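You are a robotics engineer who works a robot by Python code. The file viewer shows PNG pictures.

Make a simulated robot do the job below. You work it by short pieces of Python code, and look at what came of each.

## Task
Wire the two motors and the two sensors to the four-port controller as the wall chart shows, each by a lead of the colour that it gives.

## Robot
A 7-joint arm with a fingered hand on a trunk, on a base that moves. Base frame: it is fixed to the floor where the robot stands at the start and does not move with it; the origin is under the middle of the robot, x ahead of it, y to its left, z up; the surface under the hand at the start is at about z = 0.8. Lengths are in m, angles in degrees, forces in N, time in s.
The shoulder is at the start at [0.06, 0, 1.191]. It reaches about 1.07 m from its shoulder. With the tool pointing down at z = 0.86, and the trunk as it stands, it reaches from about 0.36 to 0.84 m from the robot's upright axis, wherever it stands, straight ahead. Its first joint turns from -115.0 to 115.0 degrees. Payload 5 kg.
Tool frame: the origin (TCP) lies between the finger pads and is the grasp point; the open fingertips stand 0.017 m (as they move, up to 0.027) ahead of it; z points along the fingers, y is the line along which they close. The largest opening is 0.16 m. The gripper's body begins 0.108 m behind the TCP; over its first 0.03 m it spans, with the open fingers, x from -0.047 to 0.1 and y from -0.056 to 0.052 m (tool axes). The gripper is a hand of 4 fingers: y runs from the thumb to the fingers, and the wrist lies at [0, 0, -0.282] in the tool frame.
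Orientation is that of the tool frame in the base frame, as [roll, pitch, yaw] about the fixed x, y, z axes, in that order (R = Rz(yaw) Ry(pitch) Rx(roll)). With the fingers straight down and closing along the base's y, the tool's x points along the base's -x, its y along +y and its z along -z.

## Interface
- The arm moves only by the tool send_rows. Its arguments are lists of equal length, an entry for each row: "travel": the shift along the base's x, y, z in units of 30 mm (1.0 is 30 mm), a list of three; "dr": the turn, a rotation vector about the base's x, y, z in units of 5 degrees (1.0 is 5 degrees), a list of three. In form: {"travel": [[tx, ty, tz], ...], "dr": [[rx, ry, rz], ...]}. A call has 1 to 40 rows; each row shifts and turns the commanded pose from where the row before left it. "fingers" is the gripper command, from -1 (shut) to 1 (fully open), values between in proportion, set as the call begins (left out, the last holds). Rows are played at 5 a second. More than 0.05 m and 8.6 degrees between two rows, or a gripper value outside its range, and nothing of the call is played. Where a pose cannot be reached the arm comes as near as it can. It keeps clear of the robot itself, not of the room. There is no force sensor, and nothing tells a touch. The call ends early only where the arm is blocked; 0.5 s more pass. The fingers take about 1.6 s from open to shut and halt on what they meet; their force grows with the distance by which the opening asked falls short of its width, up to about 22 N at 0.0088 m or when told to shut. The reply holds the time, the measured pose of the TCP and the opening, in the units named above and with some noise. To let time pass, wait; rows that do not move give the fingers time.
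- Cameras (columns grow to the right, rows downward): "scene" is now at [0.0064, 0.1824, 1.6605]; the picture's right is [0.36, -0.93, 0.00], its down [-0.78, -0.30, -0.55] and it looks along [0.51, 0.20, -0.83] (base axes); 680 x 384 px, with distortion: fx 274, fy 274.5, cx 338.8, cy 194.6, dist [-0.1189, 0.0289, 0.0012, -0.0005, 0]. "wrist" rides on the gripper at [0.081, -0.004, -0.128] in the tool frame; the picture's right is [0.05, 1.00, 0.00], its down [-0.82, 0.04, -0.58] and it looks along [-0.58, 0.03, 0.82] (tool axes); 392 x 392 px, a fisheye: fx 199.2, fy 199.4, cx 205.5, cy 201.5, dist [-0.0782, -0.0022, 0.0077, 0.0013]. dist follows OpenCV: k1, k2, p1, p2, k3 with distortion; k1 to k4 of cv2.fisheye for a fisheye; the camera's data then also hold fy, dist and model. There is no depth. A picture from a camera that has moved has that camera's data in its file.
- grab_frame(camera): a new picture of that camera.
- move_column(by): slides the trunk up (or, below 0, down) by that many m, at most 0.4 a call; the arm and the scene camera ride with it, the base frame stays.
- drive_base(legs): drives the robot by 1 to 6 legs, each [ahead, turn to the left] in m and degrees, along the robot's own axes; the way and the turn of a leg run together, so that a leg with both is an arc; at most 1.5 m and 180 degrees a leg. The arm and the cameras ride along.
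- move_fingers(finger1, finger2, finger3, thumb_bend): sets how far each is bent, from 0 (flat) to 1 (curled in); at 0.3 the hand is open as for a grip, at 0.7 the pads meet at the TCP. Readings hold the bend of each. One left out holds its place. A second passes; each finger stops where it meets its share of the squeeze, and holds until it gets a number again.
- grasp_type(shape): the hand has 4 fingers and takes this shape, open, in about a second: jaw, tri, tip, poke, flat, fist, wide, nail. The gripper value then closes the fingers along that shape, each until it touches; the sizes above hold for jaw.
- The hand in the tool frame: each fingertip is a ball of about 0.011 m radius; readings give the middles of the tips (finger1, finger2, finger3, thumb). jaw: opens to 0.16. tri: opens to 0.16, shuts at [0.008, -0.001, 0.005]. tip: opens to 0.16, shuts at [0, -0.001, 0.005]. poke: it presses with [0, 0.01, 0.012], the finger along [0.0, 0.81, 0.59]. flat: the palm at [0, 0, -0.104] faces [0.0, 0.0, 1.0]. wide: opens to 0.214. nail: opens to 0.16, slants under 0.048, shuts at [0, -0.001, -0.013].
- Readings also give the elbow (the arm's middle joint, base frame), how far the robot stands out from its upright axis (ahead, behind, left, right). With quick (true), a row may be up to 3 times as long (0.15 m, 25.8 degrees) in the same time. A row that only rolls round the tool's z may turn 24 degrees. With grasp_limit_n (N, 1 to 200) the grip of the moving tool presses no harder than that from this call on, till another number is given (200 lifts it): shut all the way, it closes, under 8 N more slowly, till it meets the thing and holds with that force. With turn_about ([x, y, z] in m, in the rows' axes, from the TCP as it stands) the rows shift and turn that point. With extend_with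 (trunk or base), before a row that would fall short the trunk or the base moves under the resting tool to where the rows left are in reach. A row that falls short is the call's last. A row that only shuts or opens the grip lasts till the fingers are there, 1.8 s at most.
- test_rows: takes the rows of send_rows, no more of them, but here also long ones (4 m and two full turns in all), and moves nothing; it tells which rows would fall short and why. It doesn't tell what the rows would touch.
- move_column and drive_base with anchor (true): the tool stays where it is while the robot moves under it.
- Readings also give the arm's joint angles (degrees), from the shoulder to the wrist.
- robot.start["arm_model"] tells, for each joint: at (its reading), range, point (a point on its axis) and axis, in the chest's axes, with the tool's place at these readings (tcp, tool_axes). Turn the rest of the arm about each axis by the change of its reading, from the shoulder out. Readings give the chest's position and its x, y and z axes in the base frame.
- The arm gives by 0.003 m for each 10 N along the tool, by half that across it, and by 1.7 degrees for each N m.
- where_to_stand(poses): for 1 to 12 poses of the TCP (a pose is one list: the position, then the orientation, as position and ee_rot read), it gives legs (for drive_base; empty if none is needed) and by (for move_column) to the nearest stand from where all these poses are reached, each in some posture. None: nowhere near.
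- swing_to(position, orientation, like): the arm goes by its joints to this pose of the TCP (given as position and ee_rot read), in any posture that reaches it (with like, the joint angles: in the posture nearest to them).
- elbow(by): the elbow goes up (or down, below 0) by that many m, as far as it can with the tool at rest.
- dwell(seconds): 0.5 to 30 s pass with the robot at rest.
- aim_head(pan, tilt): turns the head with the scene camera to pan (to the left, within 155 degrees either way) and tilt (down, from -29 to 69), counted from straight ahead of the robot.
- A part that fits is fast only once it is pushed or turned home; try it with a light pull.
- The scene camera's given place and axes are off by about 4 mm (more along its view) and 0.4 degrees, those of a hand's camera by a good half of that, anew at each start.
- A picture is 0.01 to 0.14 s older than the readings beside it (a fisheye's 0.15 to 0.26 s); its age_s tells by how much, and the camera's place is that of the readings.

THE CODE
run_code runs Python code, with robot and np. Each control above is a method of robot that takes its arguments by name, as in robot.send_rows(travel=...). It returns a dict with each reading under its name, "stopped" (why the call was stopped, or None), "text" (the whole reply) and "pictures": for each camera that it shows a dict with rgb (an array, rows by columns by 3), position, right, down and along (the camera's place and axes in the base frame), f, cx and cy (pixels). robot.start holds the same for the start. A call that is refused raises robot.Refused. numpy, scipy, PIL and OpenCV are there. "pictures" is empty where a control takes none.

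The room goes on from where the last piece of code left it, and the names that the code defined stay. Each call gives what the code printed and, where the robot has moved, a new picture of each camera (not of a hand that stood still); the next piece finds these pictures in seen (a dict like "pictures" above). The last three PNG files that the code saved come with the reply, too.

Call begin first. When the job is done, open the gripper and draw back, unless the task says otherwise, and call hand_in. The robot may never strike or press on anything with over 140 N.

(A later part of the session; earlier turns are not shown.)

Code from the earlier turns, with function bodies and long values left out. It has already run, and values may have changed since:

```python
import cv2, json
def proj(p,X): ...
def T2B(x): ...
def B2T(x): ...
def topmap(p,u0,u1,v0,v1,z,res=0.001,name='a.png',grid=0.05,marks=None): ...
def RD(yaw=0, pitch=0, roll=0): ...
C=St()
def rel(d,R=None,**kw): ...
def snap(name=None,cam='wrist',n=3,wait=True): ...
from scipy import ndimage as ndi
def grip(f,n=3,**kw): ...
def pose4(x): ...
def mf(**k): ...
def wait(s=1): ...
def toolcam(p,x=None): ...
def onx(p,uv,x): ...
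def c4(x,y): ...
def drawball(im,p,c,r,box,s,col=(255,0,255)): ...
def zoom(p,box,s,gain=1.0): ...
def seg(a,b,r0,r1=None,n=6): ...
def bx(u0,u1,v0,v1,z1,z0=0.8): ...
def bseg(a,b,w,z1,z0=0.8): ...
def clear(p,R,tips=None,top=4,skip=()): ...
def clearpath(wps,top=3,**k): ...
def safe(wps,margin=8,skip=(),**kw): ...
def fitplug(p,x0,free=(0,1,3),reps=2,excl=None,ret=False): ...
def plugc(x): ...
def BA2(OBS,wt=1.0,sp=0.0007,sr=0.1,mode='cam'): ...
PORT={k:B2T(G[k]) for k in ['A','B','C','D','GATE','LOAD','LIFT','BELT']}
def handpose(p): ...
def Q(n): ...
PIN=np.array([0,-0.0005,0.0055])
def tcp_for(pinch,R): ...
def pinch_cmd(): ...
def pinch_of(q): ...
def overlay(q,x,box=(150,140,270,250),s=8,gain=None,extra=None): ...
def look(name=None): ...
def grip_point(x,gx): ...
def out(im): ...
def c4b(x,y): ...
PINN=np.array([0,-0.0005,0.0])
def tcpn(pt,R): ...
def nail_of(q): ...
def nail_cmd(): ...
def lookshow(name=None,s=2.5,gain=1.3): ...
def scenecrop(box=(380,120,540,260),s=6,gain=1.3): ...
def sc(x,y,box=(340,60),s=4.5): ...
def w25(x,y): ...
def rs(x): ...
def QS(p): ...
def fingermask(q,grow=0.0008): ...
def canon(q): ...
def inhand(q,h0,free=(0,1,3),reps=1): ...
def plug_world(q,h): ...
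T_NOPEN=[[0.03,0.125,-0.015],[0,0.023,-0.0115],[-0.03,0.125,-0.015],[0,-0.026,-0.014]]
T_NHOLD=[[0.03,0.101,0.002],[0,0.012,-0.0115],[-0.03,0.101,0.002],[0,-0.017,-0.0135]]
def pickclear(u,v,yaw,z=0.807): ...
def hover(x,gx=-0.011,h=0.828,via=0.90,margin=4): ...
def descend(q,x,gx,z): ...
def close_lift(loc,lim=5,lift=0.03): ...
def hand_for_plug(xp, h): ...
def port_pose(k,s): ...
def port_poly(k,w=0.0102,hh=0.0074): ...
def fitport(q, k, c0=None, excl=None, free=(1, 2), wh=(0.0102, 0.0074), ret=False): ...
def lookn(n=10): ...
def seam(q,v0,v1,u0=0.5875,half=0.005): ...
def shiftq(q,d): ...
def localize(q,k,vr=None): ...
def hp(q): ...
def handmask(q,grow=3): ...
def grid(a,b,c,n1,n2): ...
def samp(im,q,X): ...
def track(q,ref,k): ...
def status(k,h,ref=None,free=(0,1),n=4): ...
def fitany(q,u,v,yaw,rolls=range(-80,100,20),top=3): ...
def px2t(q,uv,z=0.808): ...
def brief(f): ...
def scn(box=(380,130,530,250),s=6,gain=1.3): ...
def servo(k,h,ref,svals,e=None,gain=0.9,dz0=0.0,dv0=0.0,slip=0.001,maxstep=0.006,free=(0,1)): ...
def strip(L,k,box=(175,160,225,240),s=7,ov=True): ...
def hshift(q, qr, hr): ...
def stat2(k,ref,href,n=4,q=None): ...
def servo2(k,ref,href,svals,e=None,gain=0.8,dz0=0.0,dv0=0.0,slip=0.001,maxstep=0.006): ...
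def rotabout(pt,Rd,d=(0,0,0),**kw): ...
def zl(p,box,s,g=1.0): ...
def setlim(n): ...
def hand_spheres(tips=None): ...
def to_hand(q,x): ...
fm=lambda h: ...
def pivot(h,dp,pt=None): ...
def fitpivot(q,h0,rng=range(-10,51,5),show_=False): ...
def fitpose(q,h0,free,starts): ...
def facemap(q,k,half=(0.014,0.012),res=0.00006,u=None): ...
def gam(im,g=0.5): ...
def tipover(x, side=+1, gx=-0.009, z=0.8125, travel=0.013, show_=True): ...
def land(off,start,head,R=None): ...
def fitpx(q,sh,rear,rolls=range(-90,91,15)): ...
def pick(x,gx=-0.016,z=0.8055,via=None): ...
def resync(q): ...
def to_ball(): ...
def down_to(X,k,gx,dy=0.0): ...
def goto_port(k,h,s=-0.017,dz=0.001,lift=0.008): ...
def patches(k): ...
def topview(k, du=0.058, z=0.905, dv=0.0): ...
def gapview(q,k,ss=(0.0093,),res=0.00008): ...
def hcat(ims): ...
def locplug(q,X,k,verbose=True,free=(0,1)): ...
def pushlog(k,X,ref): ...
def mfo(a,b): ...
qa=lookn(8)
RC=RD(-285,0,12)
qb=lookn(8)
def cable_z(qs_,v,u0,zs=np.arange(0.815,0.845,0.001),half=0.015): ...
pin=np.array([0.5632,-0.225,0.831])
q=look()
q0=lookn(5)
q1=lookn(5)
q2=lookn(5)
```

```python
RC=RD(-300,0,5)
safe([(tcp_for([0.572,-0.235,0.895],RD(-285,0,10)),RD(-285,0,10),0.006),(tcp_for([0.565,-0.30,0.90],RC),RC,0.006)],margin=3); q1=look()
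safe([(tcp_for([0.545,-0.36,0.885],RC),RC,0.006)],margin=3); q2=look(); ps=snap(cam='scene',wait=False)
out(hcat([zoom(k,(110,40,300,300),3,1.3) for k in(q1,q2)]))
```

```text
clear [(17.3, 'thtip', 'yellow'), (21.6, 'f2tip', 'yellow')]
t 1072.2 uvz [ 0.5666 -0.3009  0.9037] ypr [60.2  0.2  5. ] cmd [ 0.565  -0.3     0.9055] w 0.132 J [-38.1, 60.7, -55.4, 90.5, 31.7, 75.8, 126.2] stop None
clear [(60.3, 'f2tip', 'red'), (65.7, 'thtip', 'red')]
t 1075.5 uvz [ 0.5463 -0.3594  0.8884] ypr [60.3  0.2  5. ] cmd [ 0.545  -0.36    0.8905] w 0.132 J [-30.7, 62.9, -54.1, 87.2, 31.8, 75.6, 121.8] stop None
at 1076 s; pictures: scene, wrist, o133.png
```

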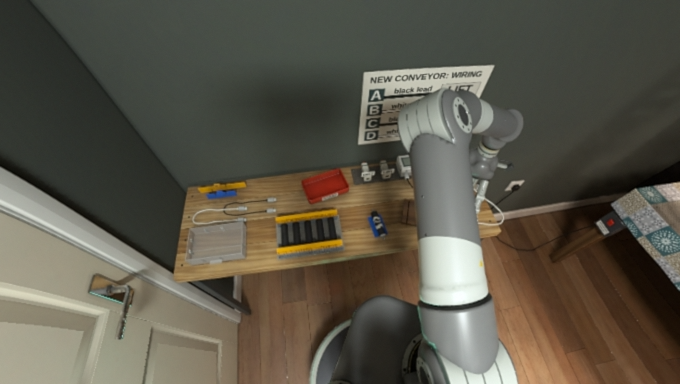

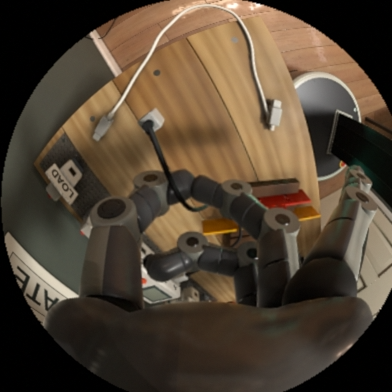

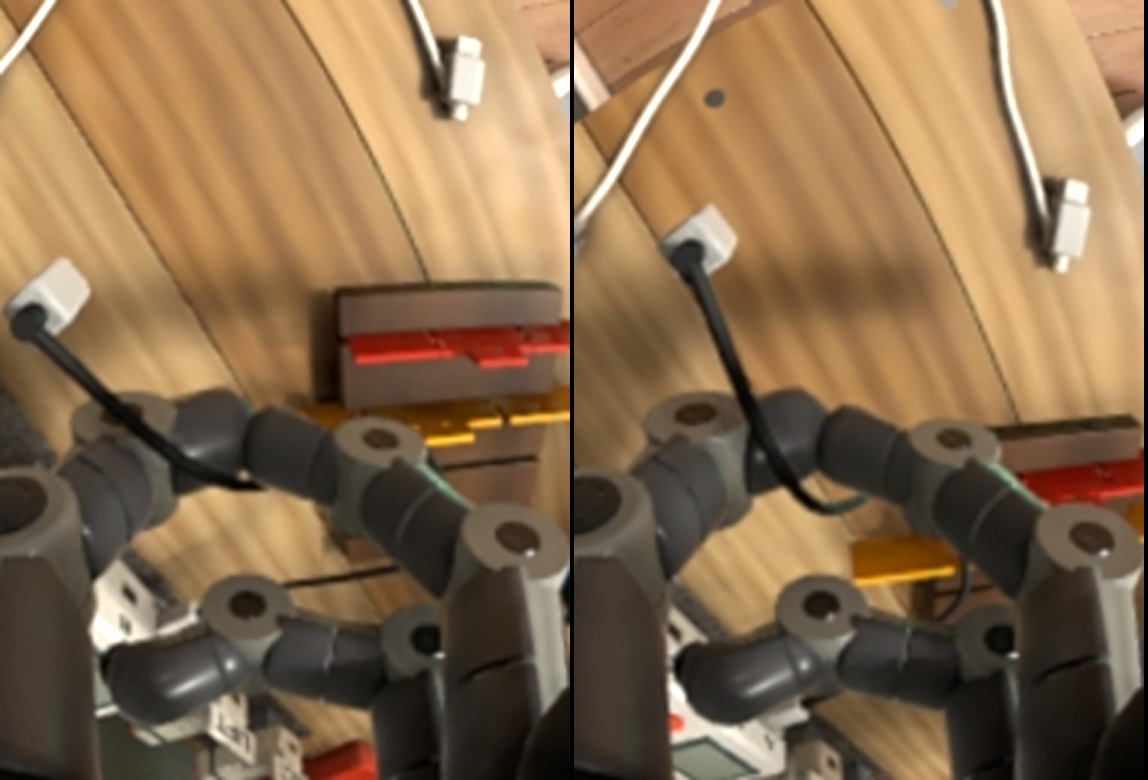

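```python
safe([(tcp_for([0.51,-0.375,0.875],RC),RC,0.006),(tcp_for([0.51,-0.375,0.85],RC),RC,0.005),(tcp_for([0.53,-0.362,0.828],RC),RC,0.004),(tcp_for([0.537,-0.357,0.819],RC),RC,0.004)],margin=2); q1=look()
mfo(0.60,0.60); mfo(0.60,0.60); q2=look()
rel([0,0,0.05],step=0.008,verbose=False); q3=lookn(8)
out(hcat([zoom(k,(110,20,300,280),3,1.3) for k in(q1,q2,q3)]))
```

```text
clear [(4.1, 'thtip', 'table'), (10.3, 'f2tip', 'table')]
t 1081.6 uvz [ 0.5384 -0.3568  0.8225] ypr [60.2  0.2  5. ] cmd [ 0.537  -0.357   0.8245] w 0.132 J [-29.9, 68.4, -51.6, 87.9, 38.9, 69.9, 120.9] stop None
{'finger2': 0.6, 'thumb_bend': 0.6} w 0.1474 bend [0.0, 0.65, 1.0, 0.61] tips [[0.0298, 0.127, -0.0172], [0.0004, 0.0201, 0.0049], [-0.0299, -0.026, -0.0533], [0.0003, -0.0318, 0.0036]] 
{'finger2': 0.6, 'thumb_bend': 0.6} w 0.148 bend [0.0, 0.6, 1.0, 0.6] tips [[0.0298, 0.127, -0.0172], [0.0002, 0.03, 0.0057], [-0.0299, -0.026, -0.0533], [0.0003, -0.0318, 0.0036]] 
{'finger2': 0.6, 'thumb_bend': 0.6} w 0.148 bend [0.0, 0.6, 1.0, 0.6] tips [[0.0298, 0.127, -0.0172], [0.0002, 0.03, 0.0057], [-0.0299, -0.026, -0.0533], [0.0003, -0.0318, 0.0036]]
at 1089 s; pictures: scene, wrist, o134.png
```

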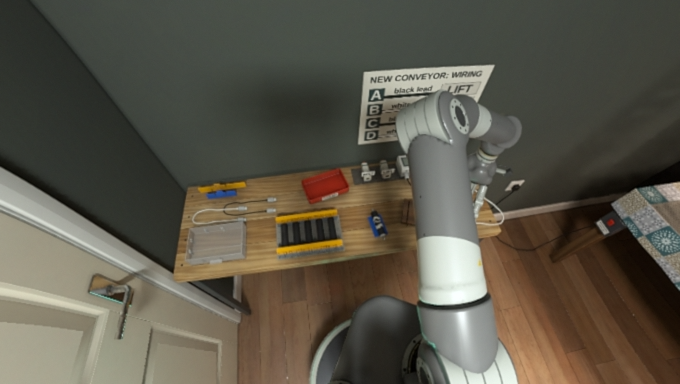

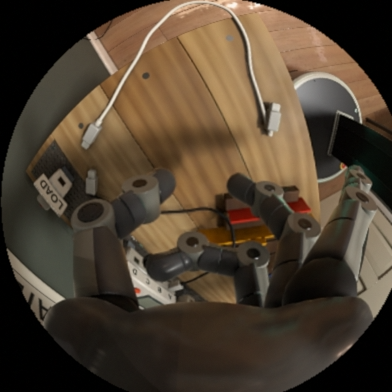

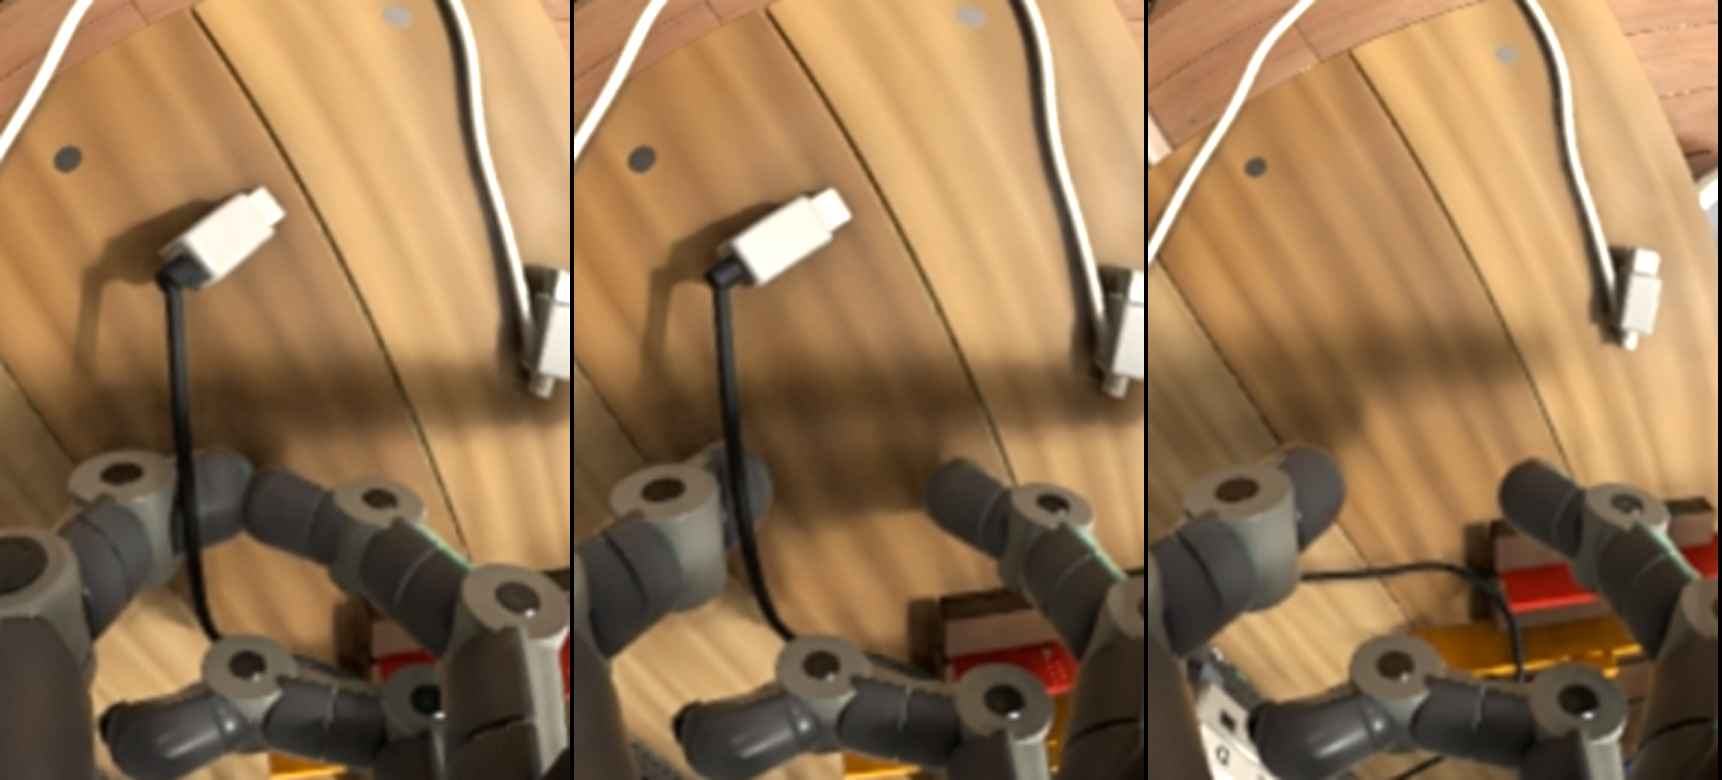

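```python
safe([([0.55,-0.36,0.93],RD(-290,0,0),0.01),([0.57,-0.35,0.94],RD(-215,0,0),0.012),([0.58,-0.36,0.93],RD(-180,0,0),0.012)],margin=3,dstep=8)
qa=lookn(8); resync(qa)
out(topmap(qa,0.44,0.72,-0.50,-0.10,0.806,0.0003,None))
```

```text
clear [(63.6, 'thtip', 'table'), (67.1, 'f2tip', 'table')]
t 1093.2 uvz [ 0.5813 -0.3589  0.9283] ypr [179.9   0.4   0.2] cmd [ 0.58 -0.36  0.93] w 0.148 J [-16.5, 47.9, -27.1, 86.2, 8.5, 61.0, 25.3] stop None
at 1094 s; pictures: scene, wrist, o135.png
```

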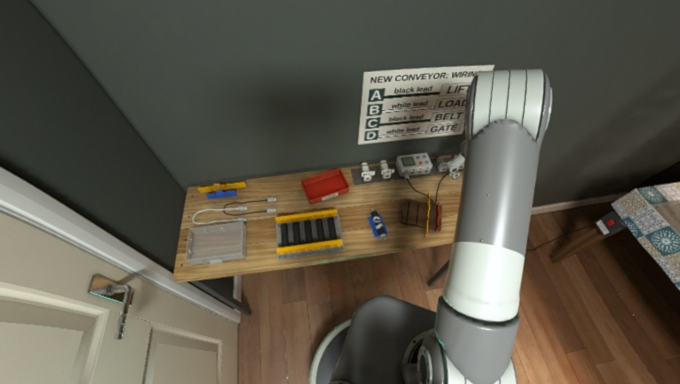

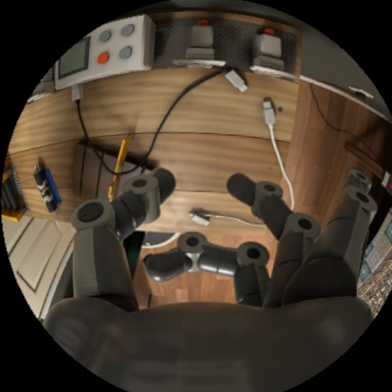

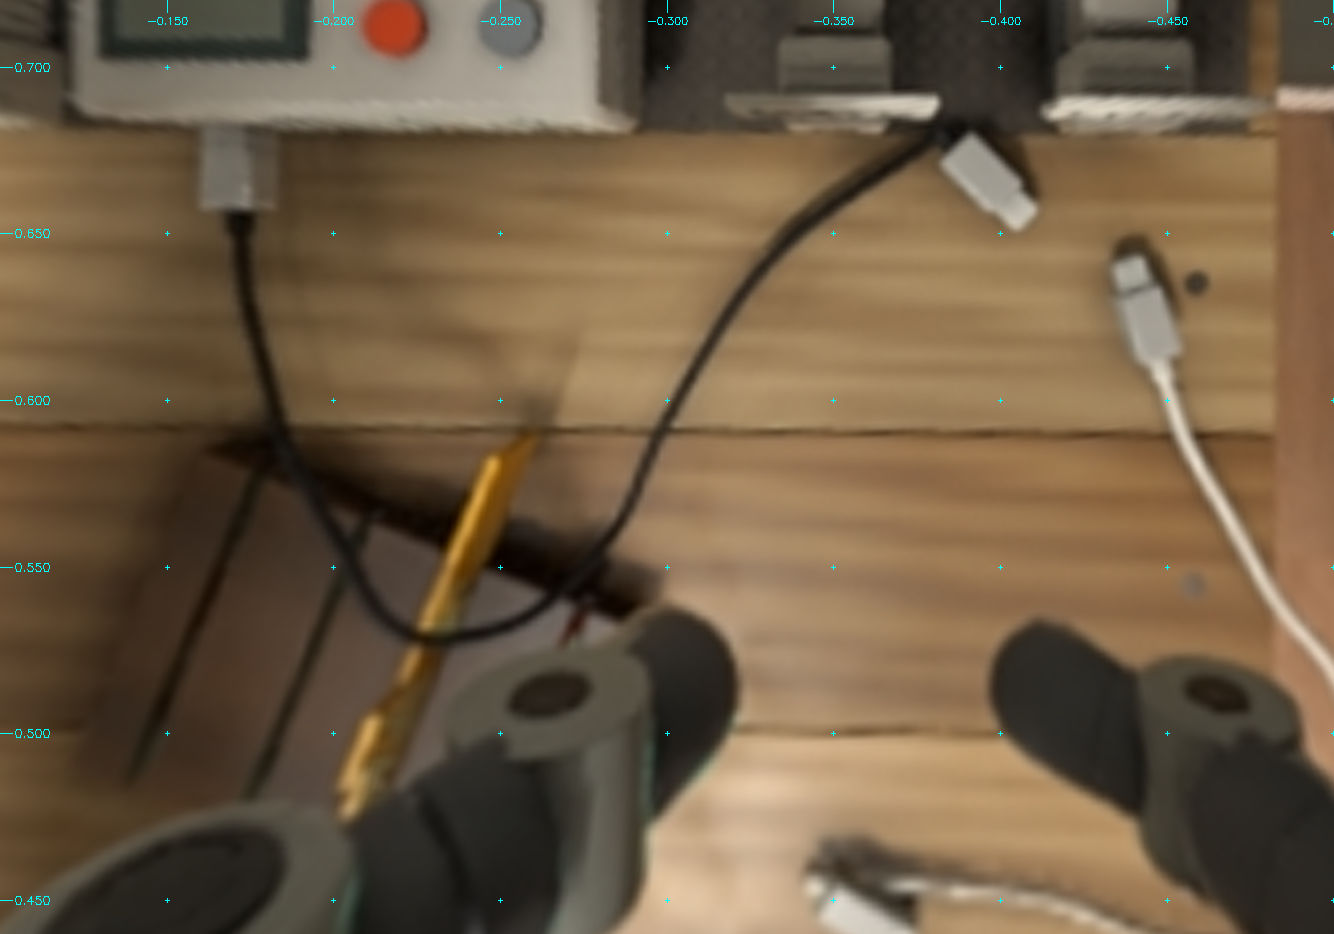

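```python
x=fitany(qa,0.659,-0.401,-132,rolls=(0,30,-30,90))
safe([([0.56,-0.38,0.93],RD(-90,0,0),0.012),([0.56,-0.39,0.92],RD(0,0,0),0.012)],margin=3,dstep=8)
C.last=robot.grasp_type(shape='poke'); wait(1.5)
q=lookn(4); ps=snap(cam='scene',wait=False)
out(hcat([zoom(q,(60,130,340,330),3,1.4),zoom(ps,(420,110,540,230),5,1.3)]))
```

```text
7.0 [   0.6604   -0.4016    0.8056 -135.8802    0.        0.    ]
7.6 [   0.6606   -0.4016    0.8065 -135.7302    0.       90.    ]
8.4 [   0.6606   -0.4016    0.808  -135.8796    0.       30.    ]
clear [(63.8, 'f1', 'GATElab'), (64.6, 'f1', 'LOADlab')]
t 1098.8 uvz [ 0.5596 -0.3895  0.9194] ypr [0.3 0.1 0. ] cmd [ 0.56 -0.39  0.92] w 0.148 J [16.0, 46.3, 15.5, 86.6, -30.0, 57.1, -130.7] stop None
w 0.0 bend [0.81, 0.8, 0.81, 0.35] tips [[0.0303, 0.014, -0.0396], [0.0, 0.0139, -0.0386], [-0.03, 0.0138, -0.0386], [0.0003, 0.0, 0.0044]]
at 1102 s; pictures: scene, wrist, o136.png
```

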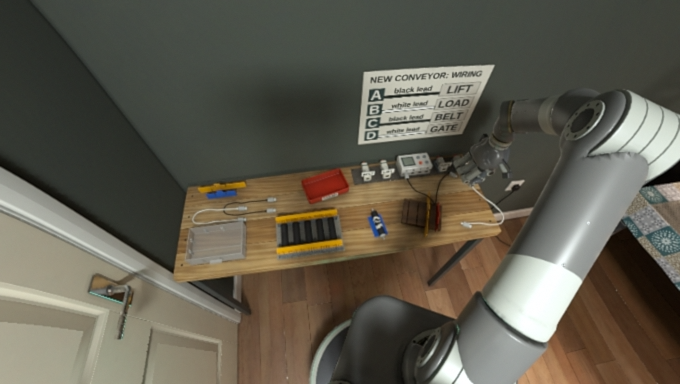

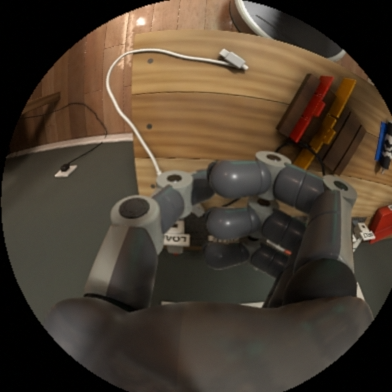

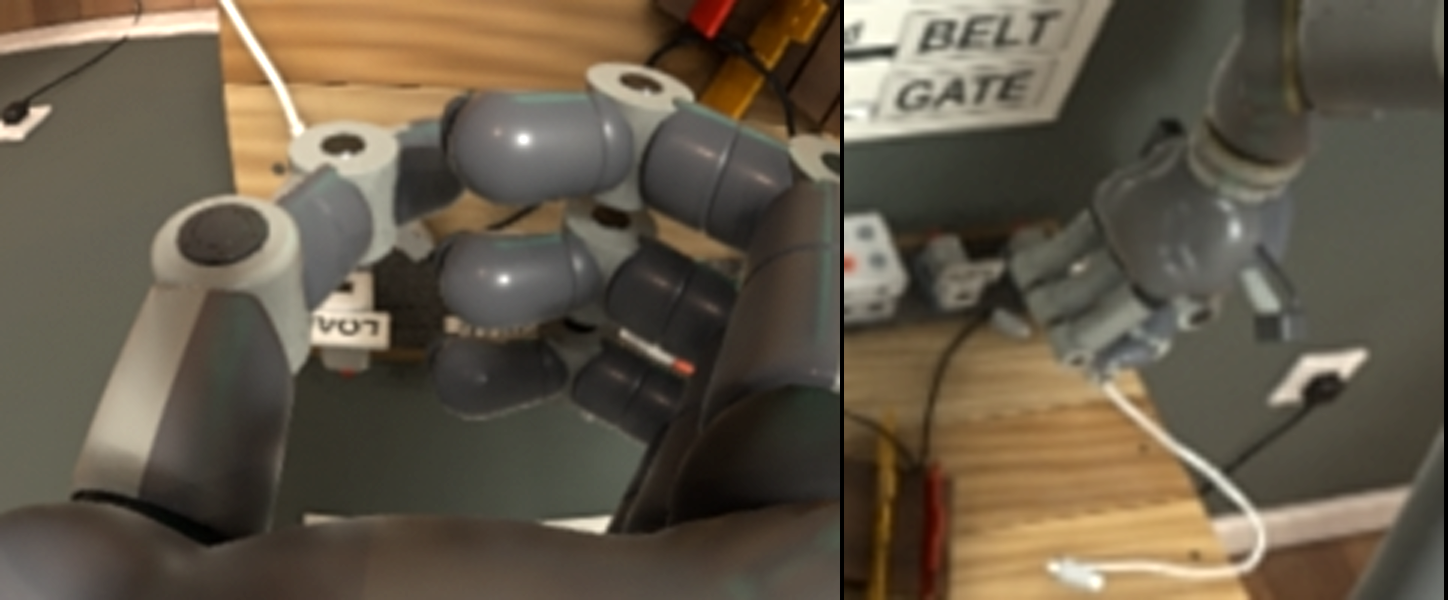

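```python
q=lookn(6); ps=snap(cam='scene',wait=False)
out(cv2.resize(ps['rgb'],None,fx=2.5,fy=2.5,interpolation=cv2.INTER_CUBIC)); out(zoom(q,(0,0,392,392),3,1.2))
print(C.last['text'])
```

```text
clock: 1102.9
position: [0.6794, -0.0575, 0.9198]
ee_rot: [179.9, 0.2, -150.0]
grip_width: 0.0
shape: poke
bend: [0.81, 0.8, 0.81, 0.35]
fingertips: [[0.0303, 0.014, -0.0396], [0.0, 0.0139, -0.0386], [-0.03, 0.0138, -0.0386], [0.0003, 0.0, 0.0044]]
joint angles: [16.0, 46.3, 15.5, 86.6, -30.0, 57.1, -130.6]
elbow: [0.3566, -0.0706, 1.4294]
trunk travel left (down, up): [-0.8, 0.19]
robot x, y, heading: [-0.0014, 0.0001, 0.1]
stands out: [0.736, 0.302, 0.345, 0.345]
chest position: [0.0005, 0.0003, 1.1899]
chest axes: [[1.0, 0.0, -0.0001], [0.0, 1.0, 0.0], [0.0001, 0.0, 1.0]]
head pan, tilt: [21.2, 56.5]
at 1103 s; pictures: scene, wrist, o137.png, o138.png
```

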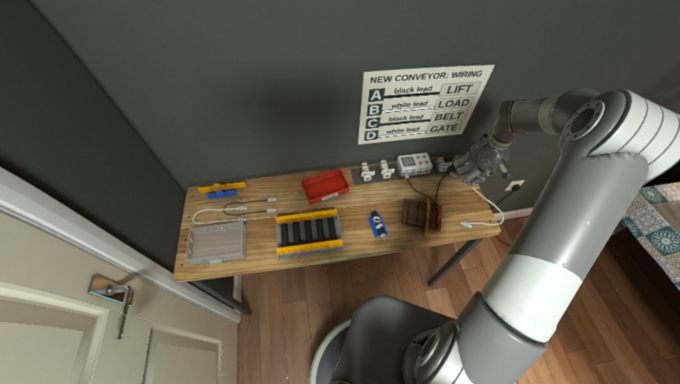

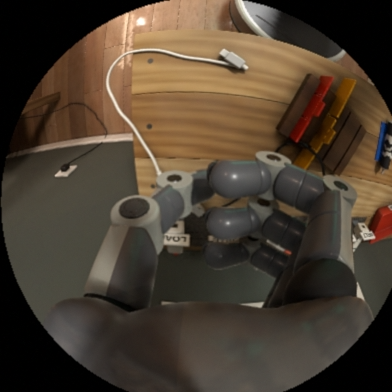

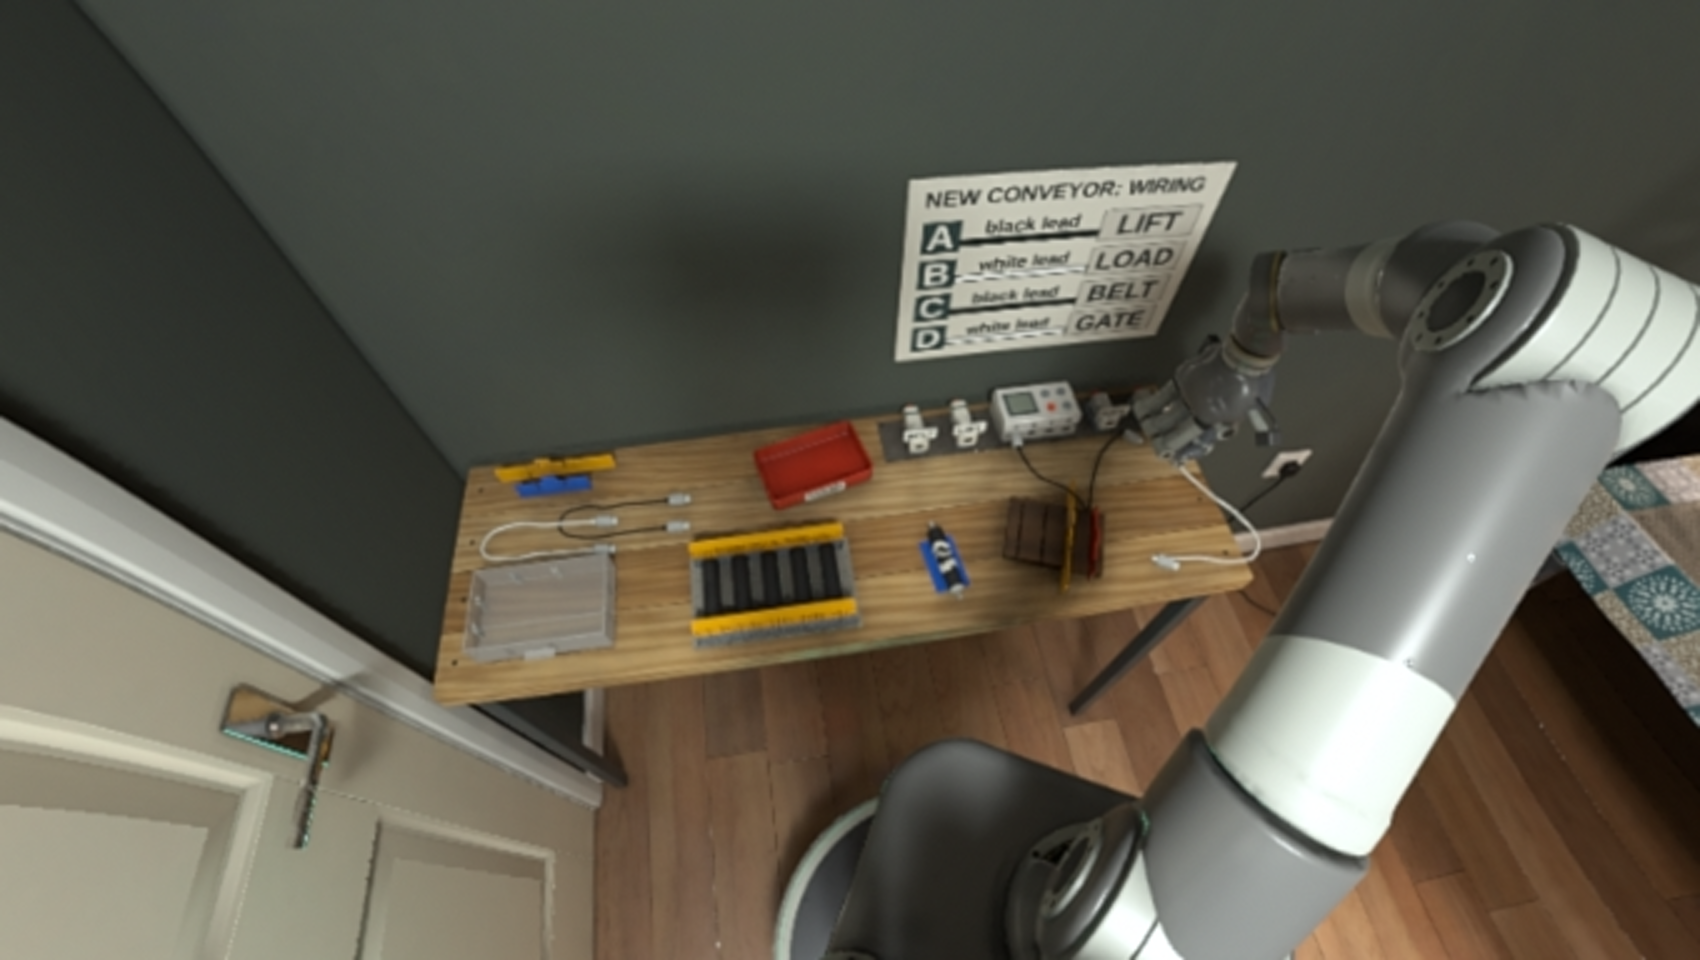

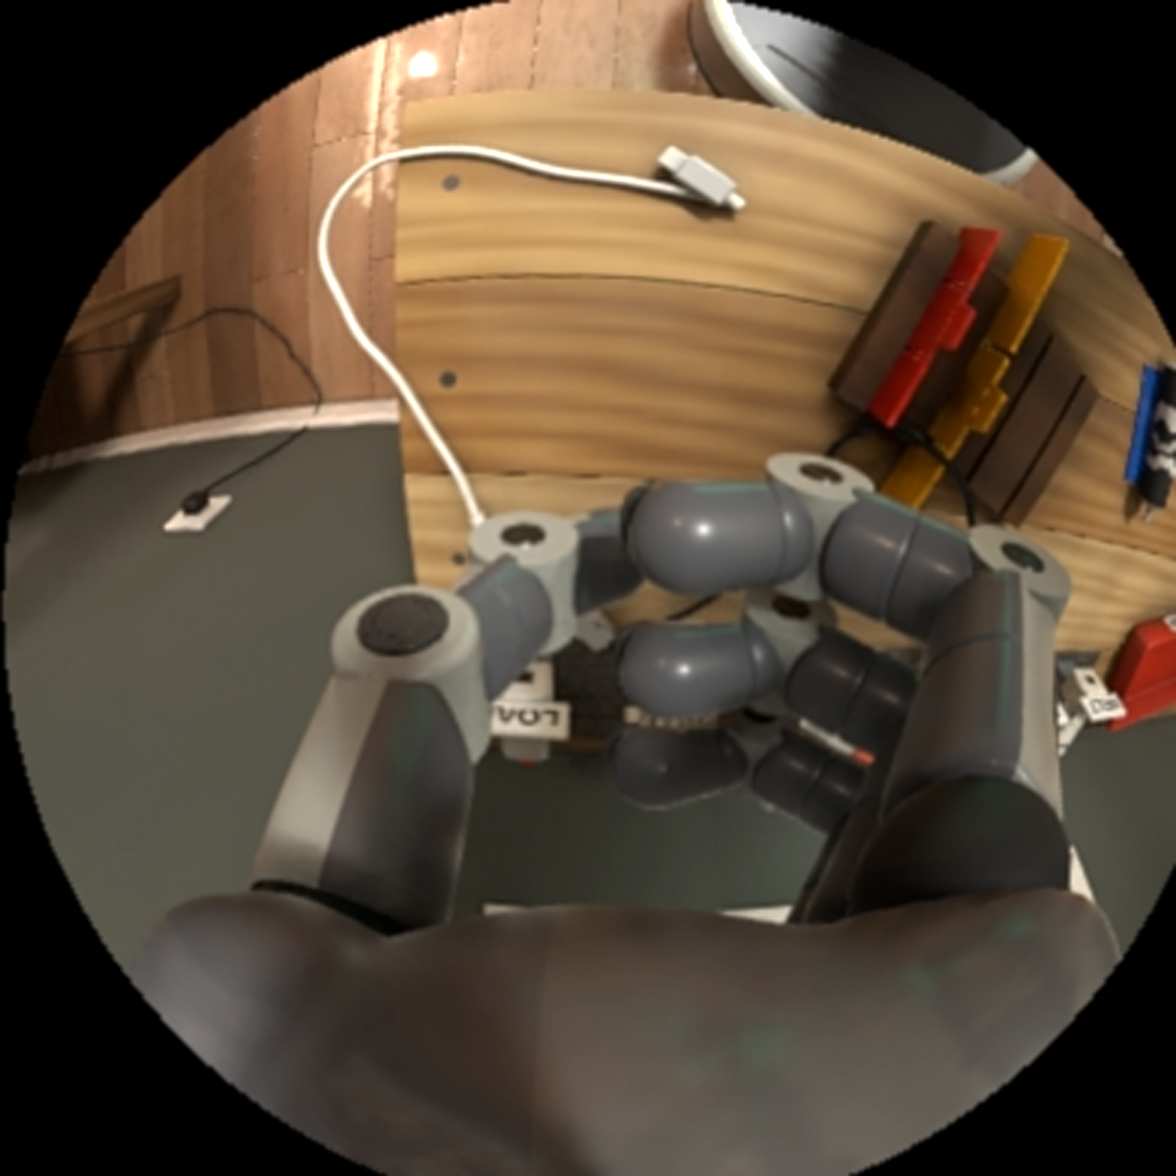

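```python
print(T_NOPEN,T_NHOLD,PIN,PINN)
hN=np.array([0.016,-0.0013,-0.0022,0,0,0])
for k in PORT:
    p,R=hand_for_plug(port_pose(k,0.0044),hN)
    print(k,clear(p,R,T_NHOLD,top=3),clear(p,R,T_NOPEN,top=1))
xK=np.array([0.6604,-0.4016,0.8056,-136,0,0])
for yaw in (30,20,-136):
  for pitch in (0,15,25,35,45,-15,-25,-35,-45):
    for gx in(-0.006,-0.011):
        R=RD(yaw,pitch); g=grip_point(xK,gx); g[2]=0.807
        print(yaw,pitch,gx,clear(tcpn(g,R),R,T_NOPEN,top=3,skip=('plate',)))
```

```text
[[0.03, 0.125, -0.015], [0, 0.023, -0.0115], [-0.03, 0.125, -0.015], [0, -0.026, -0.014]] [[0.03, 0.101, 0.002], [0, 0.012, -0.0115], [-0.03, 0.101, 0.002], [0, -0.017, -0.0135]] [ 0.     -0.0005  0.0055] [ 0.     -0.0005  0.    ]
A [(-10.3, 'f3', 'LIFTlab'), (-4.2, 'f3', 'LIFT'), (6.3, 'th', 'ctrl')] [(-8.8, 'f3', 'BELTlab')]
B [(-19.5, 'f3', 'LIFT'), (-10.5, 'f3', 'LIFTlab'), (6.5, 'th', 'ctrl')] [(-9.6, 'f3', 'LIFTlab')]
C [(-2.4, 'f3', 'LIFTlab'), (2.2, 'f3', 'ctrl'), (3.6, 'f3', 'LIFT')] [(-12.7, 'f3', 'LIFT')]
D [(-20.4, 'f3', 'ctrl'), (6.9, 'th', 'GATElab'), (8.7, 'f2', 'ctrl')] [(-3.2, 'f3', 'LIFTlab')]
GATE [(-20.3, 'f3', 'ctrl'), (6.8, 'th', 'LOADlab'), (8.9, 'thtip', 'GATE')] [(-19.7, 'f3', 'ctrl')]
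LOAD [(-10.0, 'f3', 'GATElab'), (-6.5, 'f3', 'GATE'), (8.7, 'thtip', 'LOAD')] [(-5.2, 'f3', 'ctrl')]
LIFT [(-9.9, 'f3', 'BELTlab'), (-5.6, 'f3', 'BELT'), (7.5, 'th', 'ctrl')] [(-0.5, 'f3', 'BELTlab')]
BELT [(5.7, 'f1', 'trayN'), (7.5, 'th', 'LIFTlab'), (8.7, 'f3', 'trayR')] [(7.4, 'th', 'LIFTlab')]
30 0 -0.006 [(-19.0, 'th', 'LOAD'), (-12.9, 'thtip', 'LOAD'), (-5.3, 'th', 'LOADlab')]
30 0 -0.011 [(-22.5, 'th', 'LOAD'), (-16.5, 'thtip', 'LOAD'), (-1.7, 'th', 'LOADlab')]
30 15 -0.006 [(-16.5, 'th', 'LOAD'), (-10.6, 'th', 'LOADlab'), (-9.7, 'thtip', 'LOAD')]
30 15 -0.011 [(-20.0, 'th', 'LOAD'), (-13.3, 'thtip', 'LOAD'), (-11.0, 'th', 'LOADlab')]
30 25 -0.006 [(-14.0, 'th', 'LOAD'), (-7.8, 'thtip', 'LOAD'), (-6.3, 'th', 'LOADlab')]
30 25 -0.011 [(-17.6, 'th', 'LOAD'), (-11.4, 'thtip', 'LOAD'), (-9.3, 'th', 'LOADlab')]
30 35 -0.006 [(-11.4, 'th', 'LOAD'), (-7.9, 'f1', 'table'), (-5.9, 'thtip', 'LOAD')]
30 35 -0.011 [(-15.0, 'th', 'LOAD'), (-9.5, 'thtip', 'LOAD'), (-7.9, 'f1', 'table')]
30 45 -0.006 [(-13.6, 'f1', 'table'), (-9.2, 'th', 'LOAD'), (-4.3, 'thtip', 'LOAD')]
30 45 -0.011 [(-13.6, 'f1', 'table'), (-12.8, 'th', 'LOAD'), (-7.9, 'thtip', 'LOAD')]
30 -15 -0.006 [(-21.5, 'th', 'LOAD'), (-16.0, 'thtip', 'LOAD'), (-14.7, 'wrist', 'wall')]
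30 -15 -0.011 [(-25.0, 'th', 'LOAD'), (-18.3, 'wrist', 'wall'), (-14.9, 'thtip', 'LOAD')]
30 -25 -0.006 [(-57.3, 'wrist', 'wall'), (-23.3, 'th', 'LOAD'), (-17.3, 'thtip', 'LOAD')]
30 -25 -0.011 [(-60.9, 'wrist', 'wall'), (-26.4, 'th', 'LOAD'), (-18.2, 'body', 'wall')]
30 -35 -0.006 [(-96.5, 'wrist', 'wall'), (-33.2, 'body', 'wall'), (-24.5, 'th', 'LOAD')]
30 -35 -0.011 [(-100.1, 'wrist', 'wall'), (-36.8, 'body', 'wall'), (-25.0, 'th', 'LOAD')]
30 -45 -0.006 [(-131.2, 'wrist', 'wall'), (-48.8, 'body', 'wall'), (-25.8, 'th', 'LOAD')]
30 -45 -0.011 [(-134.8, 'wrist', 'wall'), (-52.4, 'body', 'wall'), (-24.1, 'th', 'LOAD')]
20 0 -0.006 [(-14.6, 'th', 'LOAD'), (-11.9, 'th', 'LOADlab'), (-8.9, 'thtip', 'LOAD')]
20 0 -0.011 [(-18.2, 'th', 'LOAD'), (-12.4, 'thtip', 'LOAD'), (-11.2, 'th', 'LOADlab')]
20 15 -0.006 [(-9.9, 'th', 'LOAD'), (-7.5, 'th', 'LOADlab'), (-5.4, 'thtip', 'LOAD')]
20 15 -0.011 [(-13.5, 'th', 'LOAD'), (-11.4, 'th', 'LOADlab'), (-9.0, 'thtip', 'LOAD')]
20 25 -0.006 [(-6.9, 'th', 'LOAD'), (-3.3, 'thtip', 'LOAD'), (-2.1, 'f1', 'table')]
20 25 -0.011 [(-10.5, 'th', 'LOAD'), (-6.9, 'thtip', 'LOAD'), (-6.0, 'th', 'LOADlab')]
20 35 -0.006 [(-7.9, 'f1', 'table'), (-4.2, 'th', 'LOAD'), (-1.3, 'thtip', 'LOAD')]
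20 35 -0.011 [(-7.9, 'f1', 'table'), (-7.8, 'th', 'LOAD'), (-4.9, 'thtip', 'LOAD')]
20 45 -0.006 [(-13.6, 'f1', 'table'), (-1.7, 'th', 'LOAD'), (0.5, 'thtip', 'LOAD')]
20 45 -0.011 [(-13.6, 'f1', 'table'), (-5.3, 'th', 'LOAD'), (-3.1, 'thtip', 'LOAD')]
20 -15 -0.006 [(-20.5, 'wrist', 'wall'), (-17.7, 'th', 'LOAD'), (-12.3, 'thtip', 'LOAD')]
20 -15 -0.011 [(-24.1, 'wrist', 'wall'), (-21.2, 'th', 'LOAD'), (-15.9, 'thtip', 'LOAD')]
20 -25 -0.006 [(-66.7, 'wrist', 'wall'), (-18.8, 'th', 'LOAD'), (-16.9, 'f3', 'ctrl')]
20 -25 -0.011 [(-70.3, 'wrist', 'wall'), (-22.3, 'th', 'LOAD'), (-20.5, 'f3', 'ctrl')]
20 -35 -0.006 [(-109.2, 'wrist', 'wall'), (-35.6, 'body', 'wall'), (-21.0, 'th', 'LOAD')]
20 -35 -0.011 [(-112.8, 'wrist', 'wall'), (-39.2, 'body', 'wall'), (-23.4, 'f3', 'ctrl')]
20 -45 -0.006 [(-146.9, 'wrist', 'wall'), (-52.5, 'body', 'wall'), (-23.0, 'th', 'LOAD')]
20 -45 -0.011 [(-150.5, 'wrist', 'wall'), (-56.1, 'body', 'wall'), (-25.0, 'f3', 'ctrl')]
-136 0 -0.006 [(-23.9, 'f2', 'LOAD'), (-13.1, 'f2tip', 'LOAD'), (-11.5, 'f1', 'wall')]
-136 0 -0.011 [(-22.2, 'f2', 'LOAD'), (-15.1, 'f1', 'wall'), (-9.6, 'f2tip', 'LOAD')]
-136 15 -0.006 [(-22.4, 'f2', 'LOAD'), (-13.5, 'f1', 'wall'), (-13.1, 'f1', 'LOAD')]
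-136 15 -0.011 [(-25.0, 'f2', 'LOAD'), (-17.1, 'f1', 'wall'), (-12.6, 'cam', 'wall')]
-136 25 -0.006 [(-39.3, 'wrist', 'wall'), (-24.7, 'f2', 'LOAD'), (-23.0, 'cam', 'wall')]
-136 25 -0.011 [(-42.9, 'wrist', 'wall'), (-26.6, 'cam', 'wall'), (-24.3, 'f2', 'LOAD')]
-136 35 -0.006 [(-71.8, 'wrist', 'wall'), (-34.0, 'cam', 'wall'), (-24.7, 'f2', 'LOAD')]
-136 35 -0.011 [(-75.4, 'wrist', 'wall'), (-37.6, 'cam', 'wall'), (-28.1, 'body', 'wall')]
-136 45 -0.006 [(-100.7, 'wrist', 'wall'), (-41.5, 'cam', 'wall'), (-37.5, 'body', 'wall')]
-136 45 -0.011 [(-104.3, 'wrist', 'wall'), (-45.1, 'cam', 'wall'), (-41.1, 'body', 'wall')]
-136 -15 -0.006 [(-20.8, 'f2', 'LOAD'), (-12.3, 'f2tip', 'LOAD'), (-7.9, 'f1', 'wall')]
-136 -15 -0.011 [(-24.3, 'f2', 'LOAD'), (-11.6, 'f2tip', 'LOAD'), (-11.5, 'f1', 'wall')]
-136 -25 -0.006 [(-18.8, 'f2', 'LOAD'), (-11.0, 'f2tip', 'LOAD'), (-4.9, 'f1', 'wall')]
-136 -25 -0.011 [(-22.3, 'f2', 'LOAD'), (-13.0, 'f2tip', 'LOAD'), (-8.5, 'f1', 'wall')]
-136 -35 -0.006 [(-17.0, 'f2', 'LOAD'), (-9.7, 'f2tip', 'LOAD'), (-1.4, 'f1', 'wall')]
-136 -35 -0.011 [(-20.4, 'f2', 'LOAD'), (-13.3, 'f2tip', 'LOAD'), (-5.0, 'f1', 'wall')]
-136 -45 -0.006 [(-15.3, 'f2', 'LOAD'), (-8.6, 'f2tip', 'LOAD'), (2.5, 'f1', 'wall')]
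-136 -45 -0.011 [(-18.8, 'f2', 'LOAD'), (-12.2, 'f2tip', 'LOAD'), (-1.1, 'f1', 'wall')]
at 1103 s; pictures: none, as the robot has not moved
```

```python
rel([-0.02,0,0.02],verbose=False)
C.last=robot.grasp_type(shape='nail'); grip(-1,8,grasp_limit_n=5)
mf(finger3=0.0); wait(1); q=lookn(3); out(zoom(q,(0,0,392,392),2,1.2))
```

```text
f -1 w 0.0 bend [0.15, 0.76, 0.14, 0.86] tips [[0.0306, 0.1097, -0.0037], [0.0003, 0.0064, -0.0113], [-0.0304, 0.1105, -0.0035], [0.0004, -0.0128, -0.0137]] 
{'finger3': 0.0} w 0.105 bend [0.21, 0.76, 0.05, 0.86] tips [[0.0299, 0.1018, 0.0005], [0.0003, 0.0064, -0.0113], [-0.0296, 0.1209, -0.0115], [0.0004, -0.0128, -0.0137]] 
w 0.105 bend [0.21, 0.76, 0.02, 0.86] tips [[0.0299, 0.1018, 0.0005], [0.0003, 0.0064, -0.0113], [-0.03, 0.1248, -0.0151], [0.0004, -0.0128, -0.0137]]
at 1114 s; pictures: scene, wrist, o139.png
```

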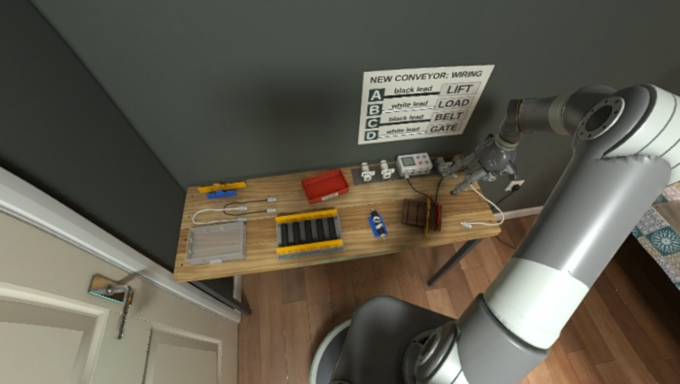

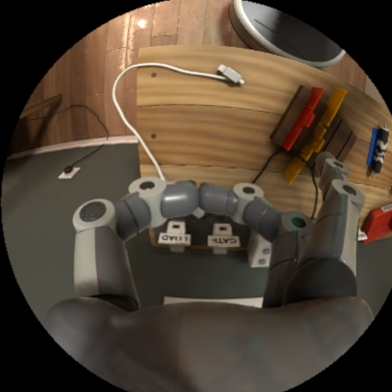

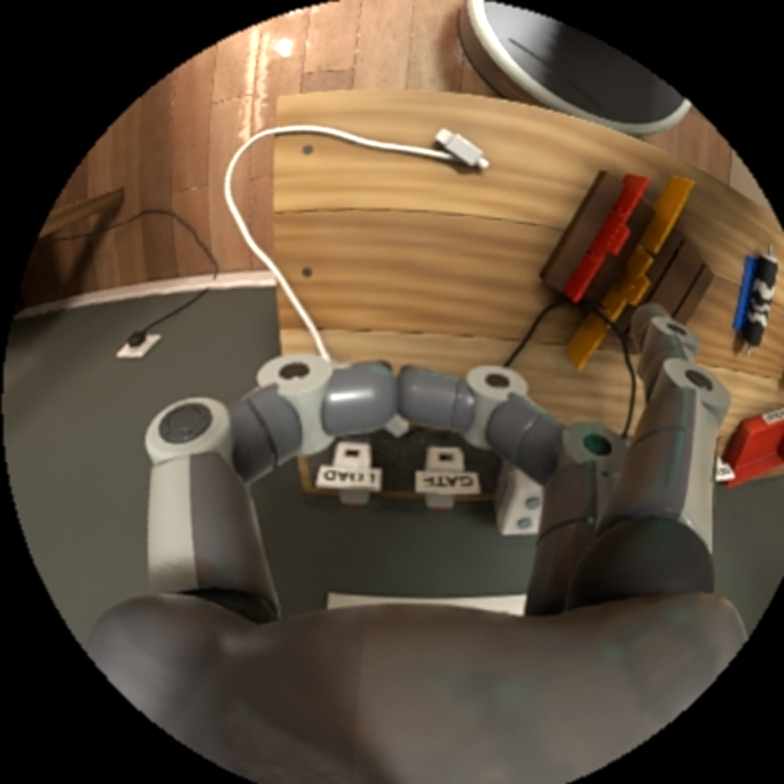

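```python
grip(-0.76,5,grasp_limit_n=16)
mf(finger3=1.0,finger1=0.0)
for i in range(6):
    wait(2.5)
    if C.last['bend'][2]>=0.99: break
t0=C.last['clock']
grip(-1,1,grasp_limit_n=5); print(C.last['clock']-t0)
mf(finger3=1.0,finger1=0.0); wait(2)
q=lookn(3); out(zoom(q,(0,0,392,392),2,1.2))
```

```text
f -0.76 w 0.0191 bend [0.01, 0.71, 0.07, 0.56] tips [[0.0297, 0.1248, -0.0147], [0.0002, 0.02, -0.012], [-0.0299, 0.1167, -0.009], [-0.0002, -0.022, -0.0136]] 
{'finger3': 1.0, 'finger1': 0.0} w 0.1369 bend [0.0, 0.71, 0.29, 0.56] tips [[0.0295, 0.126, -0.0157], [0.0002, 0.02, -0.012], [-0.03, 0.0892, 0.0079], [-0.0002, -0.022, -0.0136]] 
w 0.1365 bend [0.0, 0.71, 0.69, 0.52] tips [[0.0295, 0.126, -0.0157], [0.0002, 0.02, -0.012], [-0.0302, 0.009, 0.011], [-0.0002, -0.022, -0.0136]]
w 0.1365 bend [0.0, 0.71, 0.82, 0.52] tips [[0.0295, 0.126, -0.0157], [0.0002, 0.02, -0.012], [-0.0301, -0.0187, -0.0093], [-0.0002, -0.022, -0.0136]]
w 0.1365 bend [0.0, 0.71, 0.92, 0.52] tips [[0.0295, 0.126, -0.0157], [0.0002, 0.02, -0.012], [-0.03, -0.0258, -0.0335], [-0.0002, -0.022, -0.0136]]
w 0.1365 bend [0.0, 0.71, 1.0, 0.56] tips [[0.0295, 0.126, -0.0157], [0.0002, 0.02, -0.012], [-0.0299, -0.0252, -0.0525], [-0.0002, -0.022, -0.0136]]
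f -1 w 0.0199 bend [0.23, 0.78, 0.23, 0.46] tips [[0.0294, 0.0998, 0.0015], [-0.0007, 0.0018, -0.0138], [-0.0301, 0.1008, 0.0021], [0.0001, -0.0341, -0.0131]] 
5.100000000000136
{'finger3': 1.0, 'finger1': 0.0} w 0.1352 bend [0.12, 0.78, 0.31, 0.46] tips [[0.0301, 0.1129, -0.0058], [-0.0007, 0.0018, -0.0138], [-0.0292, 0.0884, 0.0083], [0.0001, -0.0341, -0.0131]] 
w 0.1411 bend [0.05, 0.78, 0.43, 0.46] tips [[0.0302, 0.1191, -0.01], [-0.0007, 0.0018, -0.0138], [-0.0303, 0.0603, 0.0142], [0.0001, -0.0341, -0.0131]]
at 1136 s; pictures: scene, wrist, o140.png
```

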